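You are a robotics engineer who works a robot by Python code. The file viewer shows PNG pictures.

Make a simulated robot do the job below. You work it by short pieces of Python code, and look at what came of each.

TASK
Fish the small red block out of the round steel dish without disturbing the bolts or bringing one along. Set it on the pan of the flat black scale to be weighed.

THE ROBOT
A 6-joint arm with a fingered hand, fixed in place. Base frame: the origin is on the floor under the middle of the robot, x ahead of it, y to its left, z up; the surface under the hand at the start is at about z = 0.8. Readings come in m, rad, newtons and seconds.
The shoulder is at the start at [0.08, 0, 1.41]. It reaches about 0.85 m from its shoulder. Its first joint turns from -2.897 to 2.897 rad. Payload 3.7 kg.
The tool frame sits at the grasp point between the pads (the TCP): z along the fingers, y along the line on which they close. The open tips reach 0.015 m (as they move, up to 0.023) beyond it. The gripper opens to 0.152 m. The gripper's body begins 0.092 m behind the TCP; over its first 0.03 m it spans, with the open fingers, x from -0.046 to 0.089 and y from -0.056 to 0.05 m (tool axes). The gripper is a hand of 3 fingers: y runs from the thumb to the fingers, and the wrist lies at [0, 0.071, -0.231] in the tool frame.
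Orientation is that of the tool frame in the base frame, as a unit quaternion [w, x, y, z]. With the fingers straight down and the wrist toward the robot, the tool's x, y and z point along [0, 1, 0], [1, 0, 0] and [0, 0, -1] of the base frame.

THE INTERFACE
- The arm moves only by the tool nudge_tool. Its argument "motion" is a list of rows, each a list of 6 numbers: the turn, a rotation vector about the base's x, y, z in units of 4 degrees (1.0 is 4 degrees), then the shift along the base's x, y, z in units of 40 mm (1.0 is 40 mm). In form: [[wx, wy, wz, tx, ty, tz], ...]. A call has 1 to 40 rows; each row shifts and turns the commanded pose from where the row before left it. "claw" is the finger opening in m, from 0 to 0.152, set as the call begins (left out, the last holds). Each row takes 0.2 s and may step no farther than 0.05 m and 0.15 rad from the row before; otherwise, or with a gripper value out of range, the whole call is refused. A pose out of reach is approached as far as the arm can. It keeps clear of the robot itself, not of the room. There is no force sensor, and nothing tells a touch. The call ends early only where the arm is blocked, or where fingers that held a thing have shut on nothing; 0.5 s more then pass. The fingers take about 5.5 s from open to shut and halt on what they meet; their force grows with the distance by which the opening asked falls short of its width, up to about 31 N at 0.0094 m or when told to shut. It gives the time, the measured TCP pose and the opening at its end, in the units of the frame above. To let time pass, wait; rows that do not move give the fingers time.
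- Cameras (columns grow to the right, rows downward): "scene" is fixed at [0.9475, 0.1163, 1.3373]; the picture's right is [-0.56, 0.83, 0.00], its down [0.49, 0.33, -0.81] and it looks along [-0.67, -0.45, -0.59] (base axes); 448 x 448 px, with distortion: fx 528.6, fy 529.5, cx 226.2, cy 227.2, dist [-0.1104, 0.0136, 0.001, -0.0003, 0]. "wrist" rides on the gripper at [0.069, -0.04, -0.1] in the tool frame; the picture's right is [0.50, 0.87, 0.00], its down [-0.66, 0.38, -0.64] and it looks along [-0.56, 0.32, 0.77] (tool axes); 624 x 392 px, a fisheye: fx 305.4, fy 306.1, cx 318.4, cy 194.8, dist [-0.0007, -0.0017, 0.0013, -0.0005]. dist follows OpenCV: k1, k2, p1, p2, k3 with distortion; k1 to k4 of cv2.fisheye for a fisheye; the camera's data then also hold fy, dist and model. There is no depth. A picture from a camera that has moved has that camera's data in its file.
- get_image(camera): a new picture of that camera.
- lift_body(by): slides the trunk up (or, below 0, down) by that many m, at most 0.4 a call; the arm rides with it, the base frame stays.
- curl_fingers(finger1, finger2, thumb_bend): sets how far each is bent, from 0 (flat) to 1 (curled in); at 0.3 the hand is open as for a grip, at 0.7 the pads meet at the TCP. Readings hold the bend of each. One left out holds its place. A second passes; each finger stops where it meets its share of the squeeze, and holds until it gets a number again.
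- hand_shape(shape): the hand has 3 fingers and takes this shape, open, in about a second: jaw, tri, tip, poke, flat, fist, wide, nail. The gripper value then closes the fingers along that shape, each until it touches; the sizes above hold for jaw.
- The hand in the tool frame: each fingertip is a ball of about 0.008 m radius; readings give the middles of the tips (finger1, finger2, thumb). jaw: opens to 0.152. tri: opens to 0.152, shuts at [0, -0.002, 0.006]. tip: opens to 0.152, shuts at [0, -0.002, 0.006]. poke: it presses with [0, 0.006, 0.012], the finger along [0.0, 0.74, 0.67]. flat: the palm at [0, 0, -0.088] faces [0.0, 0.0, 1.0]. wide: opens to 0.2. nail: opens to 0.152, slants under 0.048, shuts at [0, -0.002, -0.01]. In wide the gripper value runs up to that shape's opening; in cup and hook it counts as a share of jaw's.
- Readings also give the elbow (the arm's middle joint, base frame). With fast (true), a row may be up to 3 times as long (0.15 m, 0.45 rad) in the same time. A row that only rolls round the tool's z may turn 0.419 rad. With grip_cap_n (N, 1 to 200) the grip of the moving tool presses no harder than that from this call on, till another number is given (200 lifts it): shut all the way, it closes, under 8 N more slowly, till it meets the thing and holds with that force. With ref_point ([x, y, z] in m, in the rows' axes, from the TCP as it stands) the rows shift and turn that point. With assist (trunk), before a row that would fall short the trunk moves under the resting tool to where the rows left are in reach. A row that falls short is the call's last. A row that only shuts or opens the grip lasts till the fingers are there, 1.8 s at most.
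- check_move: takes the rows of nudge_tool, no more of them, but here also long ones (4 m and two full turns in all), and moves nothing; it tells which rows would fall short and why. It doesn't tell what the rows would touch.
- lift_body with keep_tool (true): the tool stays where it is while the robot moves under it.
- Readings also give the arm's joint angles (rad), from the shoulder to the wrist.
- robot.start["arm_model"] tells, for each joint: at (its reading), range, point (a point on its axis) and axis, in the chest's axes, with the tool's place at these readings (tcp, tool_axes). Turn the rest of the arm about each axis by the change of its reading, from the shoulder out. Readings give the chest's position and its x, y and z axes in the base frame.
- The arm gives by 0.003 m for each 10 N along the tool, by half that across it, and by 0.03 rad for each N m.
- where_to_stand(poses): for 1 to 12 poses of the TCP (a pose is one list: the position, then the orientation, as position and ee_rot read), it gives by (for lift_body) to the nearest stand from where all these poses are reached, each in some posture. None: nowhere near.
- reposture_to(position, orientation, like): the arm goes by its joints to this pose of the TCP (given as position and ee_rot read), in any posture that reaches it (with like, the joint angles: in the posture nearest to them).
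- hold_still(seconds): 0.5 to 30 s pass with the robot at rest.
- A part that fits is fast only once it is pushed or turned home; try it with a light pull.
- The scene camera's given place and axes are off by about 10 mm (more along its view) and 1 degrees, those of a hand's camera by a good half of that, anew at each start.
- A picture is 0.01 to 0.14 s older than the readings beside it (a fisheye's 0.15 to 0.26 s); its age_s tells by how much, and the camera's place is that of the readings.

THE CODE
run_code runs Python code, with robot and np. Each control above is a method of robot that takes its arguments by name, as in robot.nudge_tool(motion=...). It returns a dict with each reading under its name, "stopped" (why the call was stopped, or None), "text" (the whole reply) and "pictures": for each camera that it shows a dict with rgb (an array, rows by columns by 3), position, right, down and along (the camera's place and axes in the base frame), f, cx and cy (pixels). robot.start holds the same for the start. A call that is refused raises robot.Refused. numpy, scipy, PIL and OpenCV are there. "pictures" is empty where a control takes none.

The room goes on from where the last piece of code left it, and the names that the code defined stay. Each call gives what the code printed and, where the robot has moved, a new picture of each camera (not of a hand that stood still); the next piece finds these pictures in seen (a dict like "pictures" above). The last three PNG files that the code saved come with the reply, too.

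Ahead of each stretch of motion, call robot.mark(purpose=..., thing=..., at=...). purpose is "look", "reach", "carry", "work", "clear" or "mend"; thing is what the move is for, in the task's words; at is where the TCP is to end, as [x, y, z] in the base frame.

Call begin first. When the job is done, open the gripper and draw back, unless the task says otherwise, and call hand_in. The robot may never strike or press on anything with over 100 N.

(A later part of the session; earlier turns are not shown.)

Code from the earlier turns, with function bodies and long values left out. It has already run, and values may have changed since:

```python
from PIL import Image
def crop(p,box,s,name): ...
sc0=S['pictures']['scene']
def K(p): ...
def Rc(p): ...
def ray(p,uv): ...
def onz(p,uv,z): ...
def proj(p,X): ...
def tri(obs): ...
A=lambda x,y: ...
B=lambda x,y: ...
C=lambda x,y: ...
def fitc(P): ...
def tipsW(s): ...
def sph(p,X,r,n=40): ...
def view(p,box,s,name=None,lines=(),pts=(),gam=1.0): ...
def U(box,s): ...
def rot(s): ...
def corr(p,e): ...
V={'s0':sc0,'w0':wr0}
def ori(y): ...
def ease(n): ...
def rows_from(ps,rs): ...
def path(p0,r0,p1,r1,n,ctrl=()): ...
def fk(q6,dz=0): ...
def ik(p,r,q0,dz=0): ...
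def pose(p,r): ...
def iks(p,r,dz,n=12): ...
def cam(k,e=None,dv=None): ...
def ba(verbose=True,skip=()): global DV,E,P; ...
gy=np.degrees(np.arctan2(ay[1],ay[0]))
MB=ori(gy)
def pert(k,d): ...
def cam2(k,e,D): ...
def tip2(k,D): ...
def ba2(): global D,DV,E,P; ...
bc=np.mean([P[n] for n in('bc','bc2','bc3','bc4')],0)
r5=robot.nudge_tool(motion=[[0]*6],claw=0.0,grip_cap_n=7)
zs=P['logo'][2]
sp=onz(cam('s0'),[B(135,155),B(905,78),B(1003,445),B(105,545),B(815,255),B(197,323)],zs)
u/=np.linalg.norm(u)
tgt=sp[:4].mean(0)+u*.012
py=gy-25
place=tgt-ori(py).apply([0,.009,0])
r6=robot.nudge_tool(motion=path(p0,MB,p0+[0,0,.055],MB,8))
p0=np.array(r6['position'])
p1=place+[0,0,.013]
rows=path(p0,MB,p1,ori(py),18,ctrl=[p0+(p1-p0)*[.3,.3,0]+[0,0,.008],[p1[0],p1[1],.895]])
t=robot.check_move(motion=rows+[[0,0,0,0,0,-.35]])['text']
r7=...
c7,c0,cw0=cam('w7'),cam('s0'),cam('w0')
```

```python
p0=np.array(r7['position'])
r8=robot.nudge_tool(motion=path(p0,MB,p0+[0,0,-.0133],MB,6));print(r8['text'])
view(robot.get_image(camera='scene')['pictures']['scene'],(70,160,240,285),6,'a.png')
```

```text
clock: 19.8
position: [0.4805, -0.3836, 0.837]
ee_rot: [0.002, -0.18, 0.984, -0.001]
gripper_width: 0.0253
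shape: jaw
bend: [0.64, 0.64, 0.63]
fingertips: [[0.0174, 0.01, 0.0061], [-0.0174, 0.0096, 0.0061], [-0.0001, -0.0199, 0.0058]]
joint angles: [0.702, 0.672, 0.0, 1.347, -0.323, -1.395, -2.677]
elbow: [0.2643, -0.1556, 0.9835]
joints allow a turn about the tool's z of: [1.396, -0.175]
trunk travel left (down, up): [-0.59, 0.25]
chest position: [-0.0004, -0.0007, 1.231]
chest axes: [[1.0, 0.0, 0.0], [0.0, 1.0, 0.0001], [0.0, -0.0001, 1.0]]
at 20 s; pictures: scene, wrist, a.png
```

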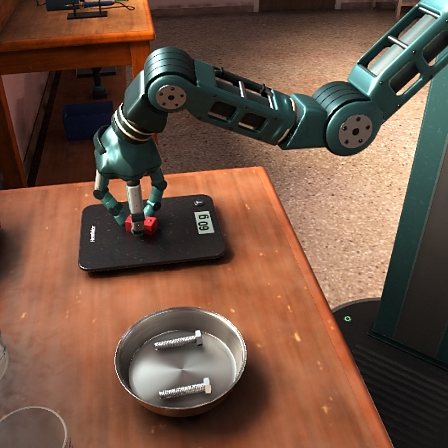

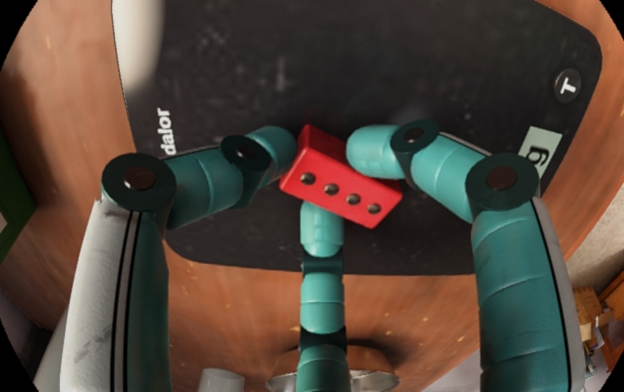

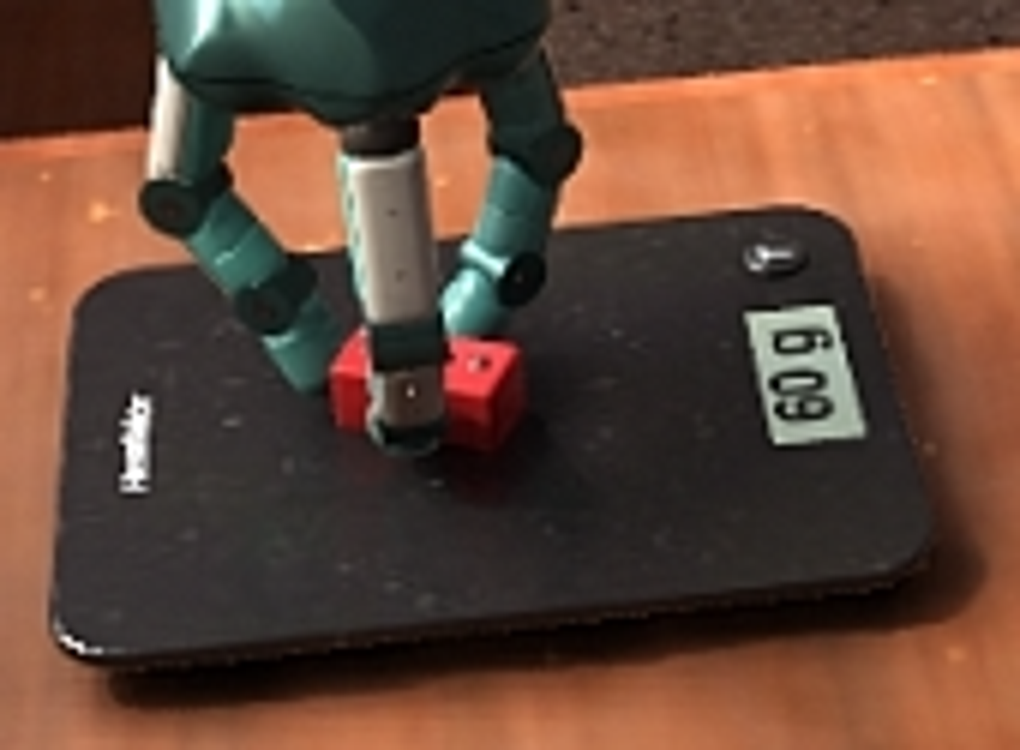

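```python
p0=np.array(r8['position']);p1=p0+[0,0,.14]
rows=[[0]*6]*4+path(p0,MB,p1,MB,11)
t=robot.check_move(motion=rows)['text'];print(t)
if 'would fall short' not in t:
    robot.mark(purpose='clear',thing='small red block',at=list(map(float,p1)))
    r9=robot.nudge_tool(motion=rows,claw=0.09);print(r9['text'])
```

```text
every row is in reach
fingertips at the last pose, as now bent (base frame): [[0.461, -0.38, 0.971], [0.493, -0.368, 0.971], [0.488, -0.402, 0.971]]
clock: 24.6
position: [0.4805, -0.3836, 0.9765]
ee_rot: [0.001, -0.179, 0.984, 0.002]
gripper_width: 0.0885
shape: jaw
bend: [0.47, 0.46, 0.46]
fingertips: [[0.0463, 0.0252, 0.0062], [-0.0467, 0.0265, 0.0059], [0.0003, -0.0539, 0.0064]]
joint angles: [0.702, 0.887, 0.0, 1.497, -0.321, -1.747, -2.793]
elbow: [0.2987, -0.1856, 1.0411]
joints allow a turn about the tool's z of: [0.873, -0.175]
trunk travel left (down, up): [-0.59, 0.25]
chest position: [-0.0003, -0.0008, 1.231]
chest axes: [[1.0, 0.0, -0.0001], [0.0, 1.0, 0.0001], [0.0001, -0.0001, 1.0]]
at 25 s; pictures: scene, wrist
```

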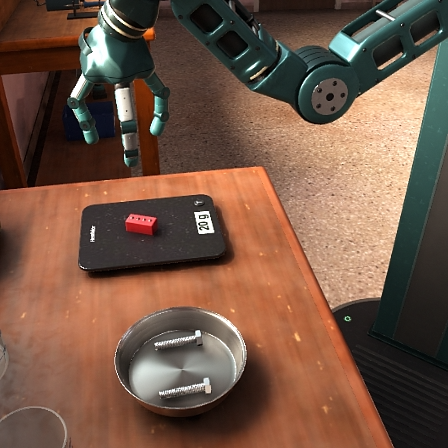

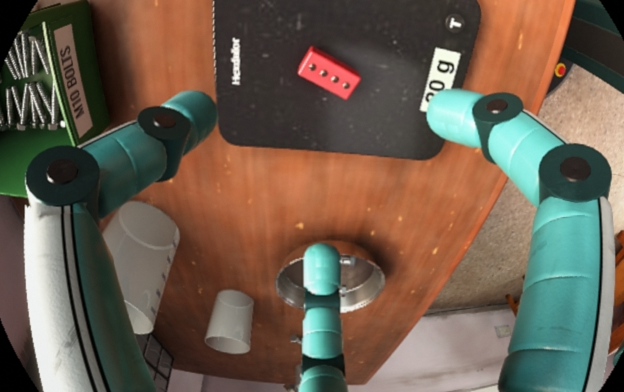

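```python
e=seen['scene']
view(e,(70,160,240,285),6,'a.png')
a=view(sc0,(105,295,255,425),4);b=view(e,(105,295,255,425),4)
im=Image.new('RGB',(a.width*2,a.height));im.paste(a,(0,0));im.paste(b,(a.width,0));im.save('b.png')
```

```text
at 25 s; pictures: a.png, b.png
```

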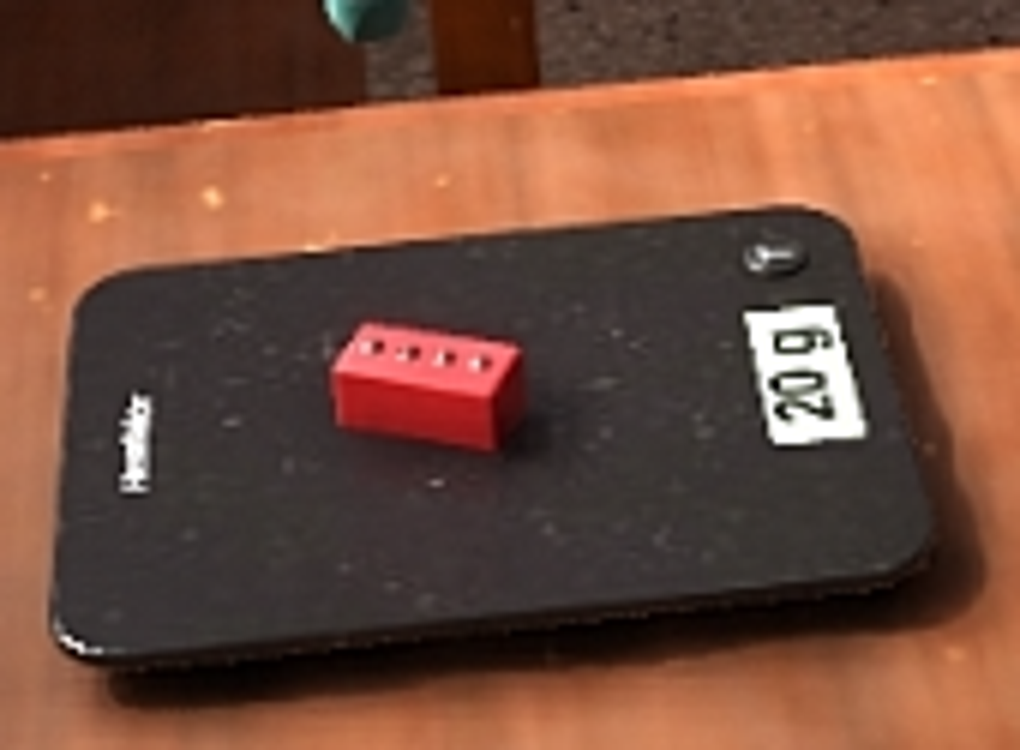

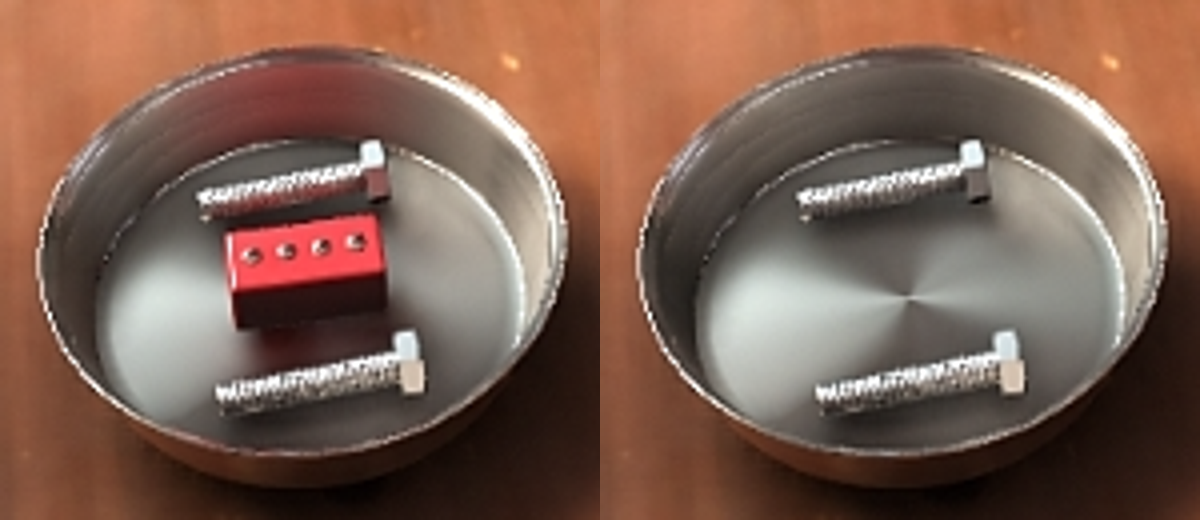

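Request:
hand_in()

```text
Handed in.
```

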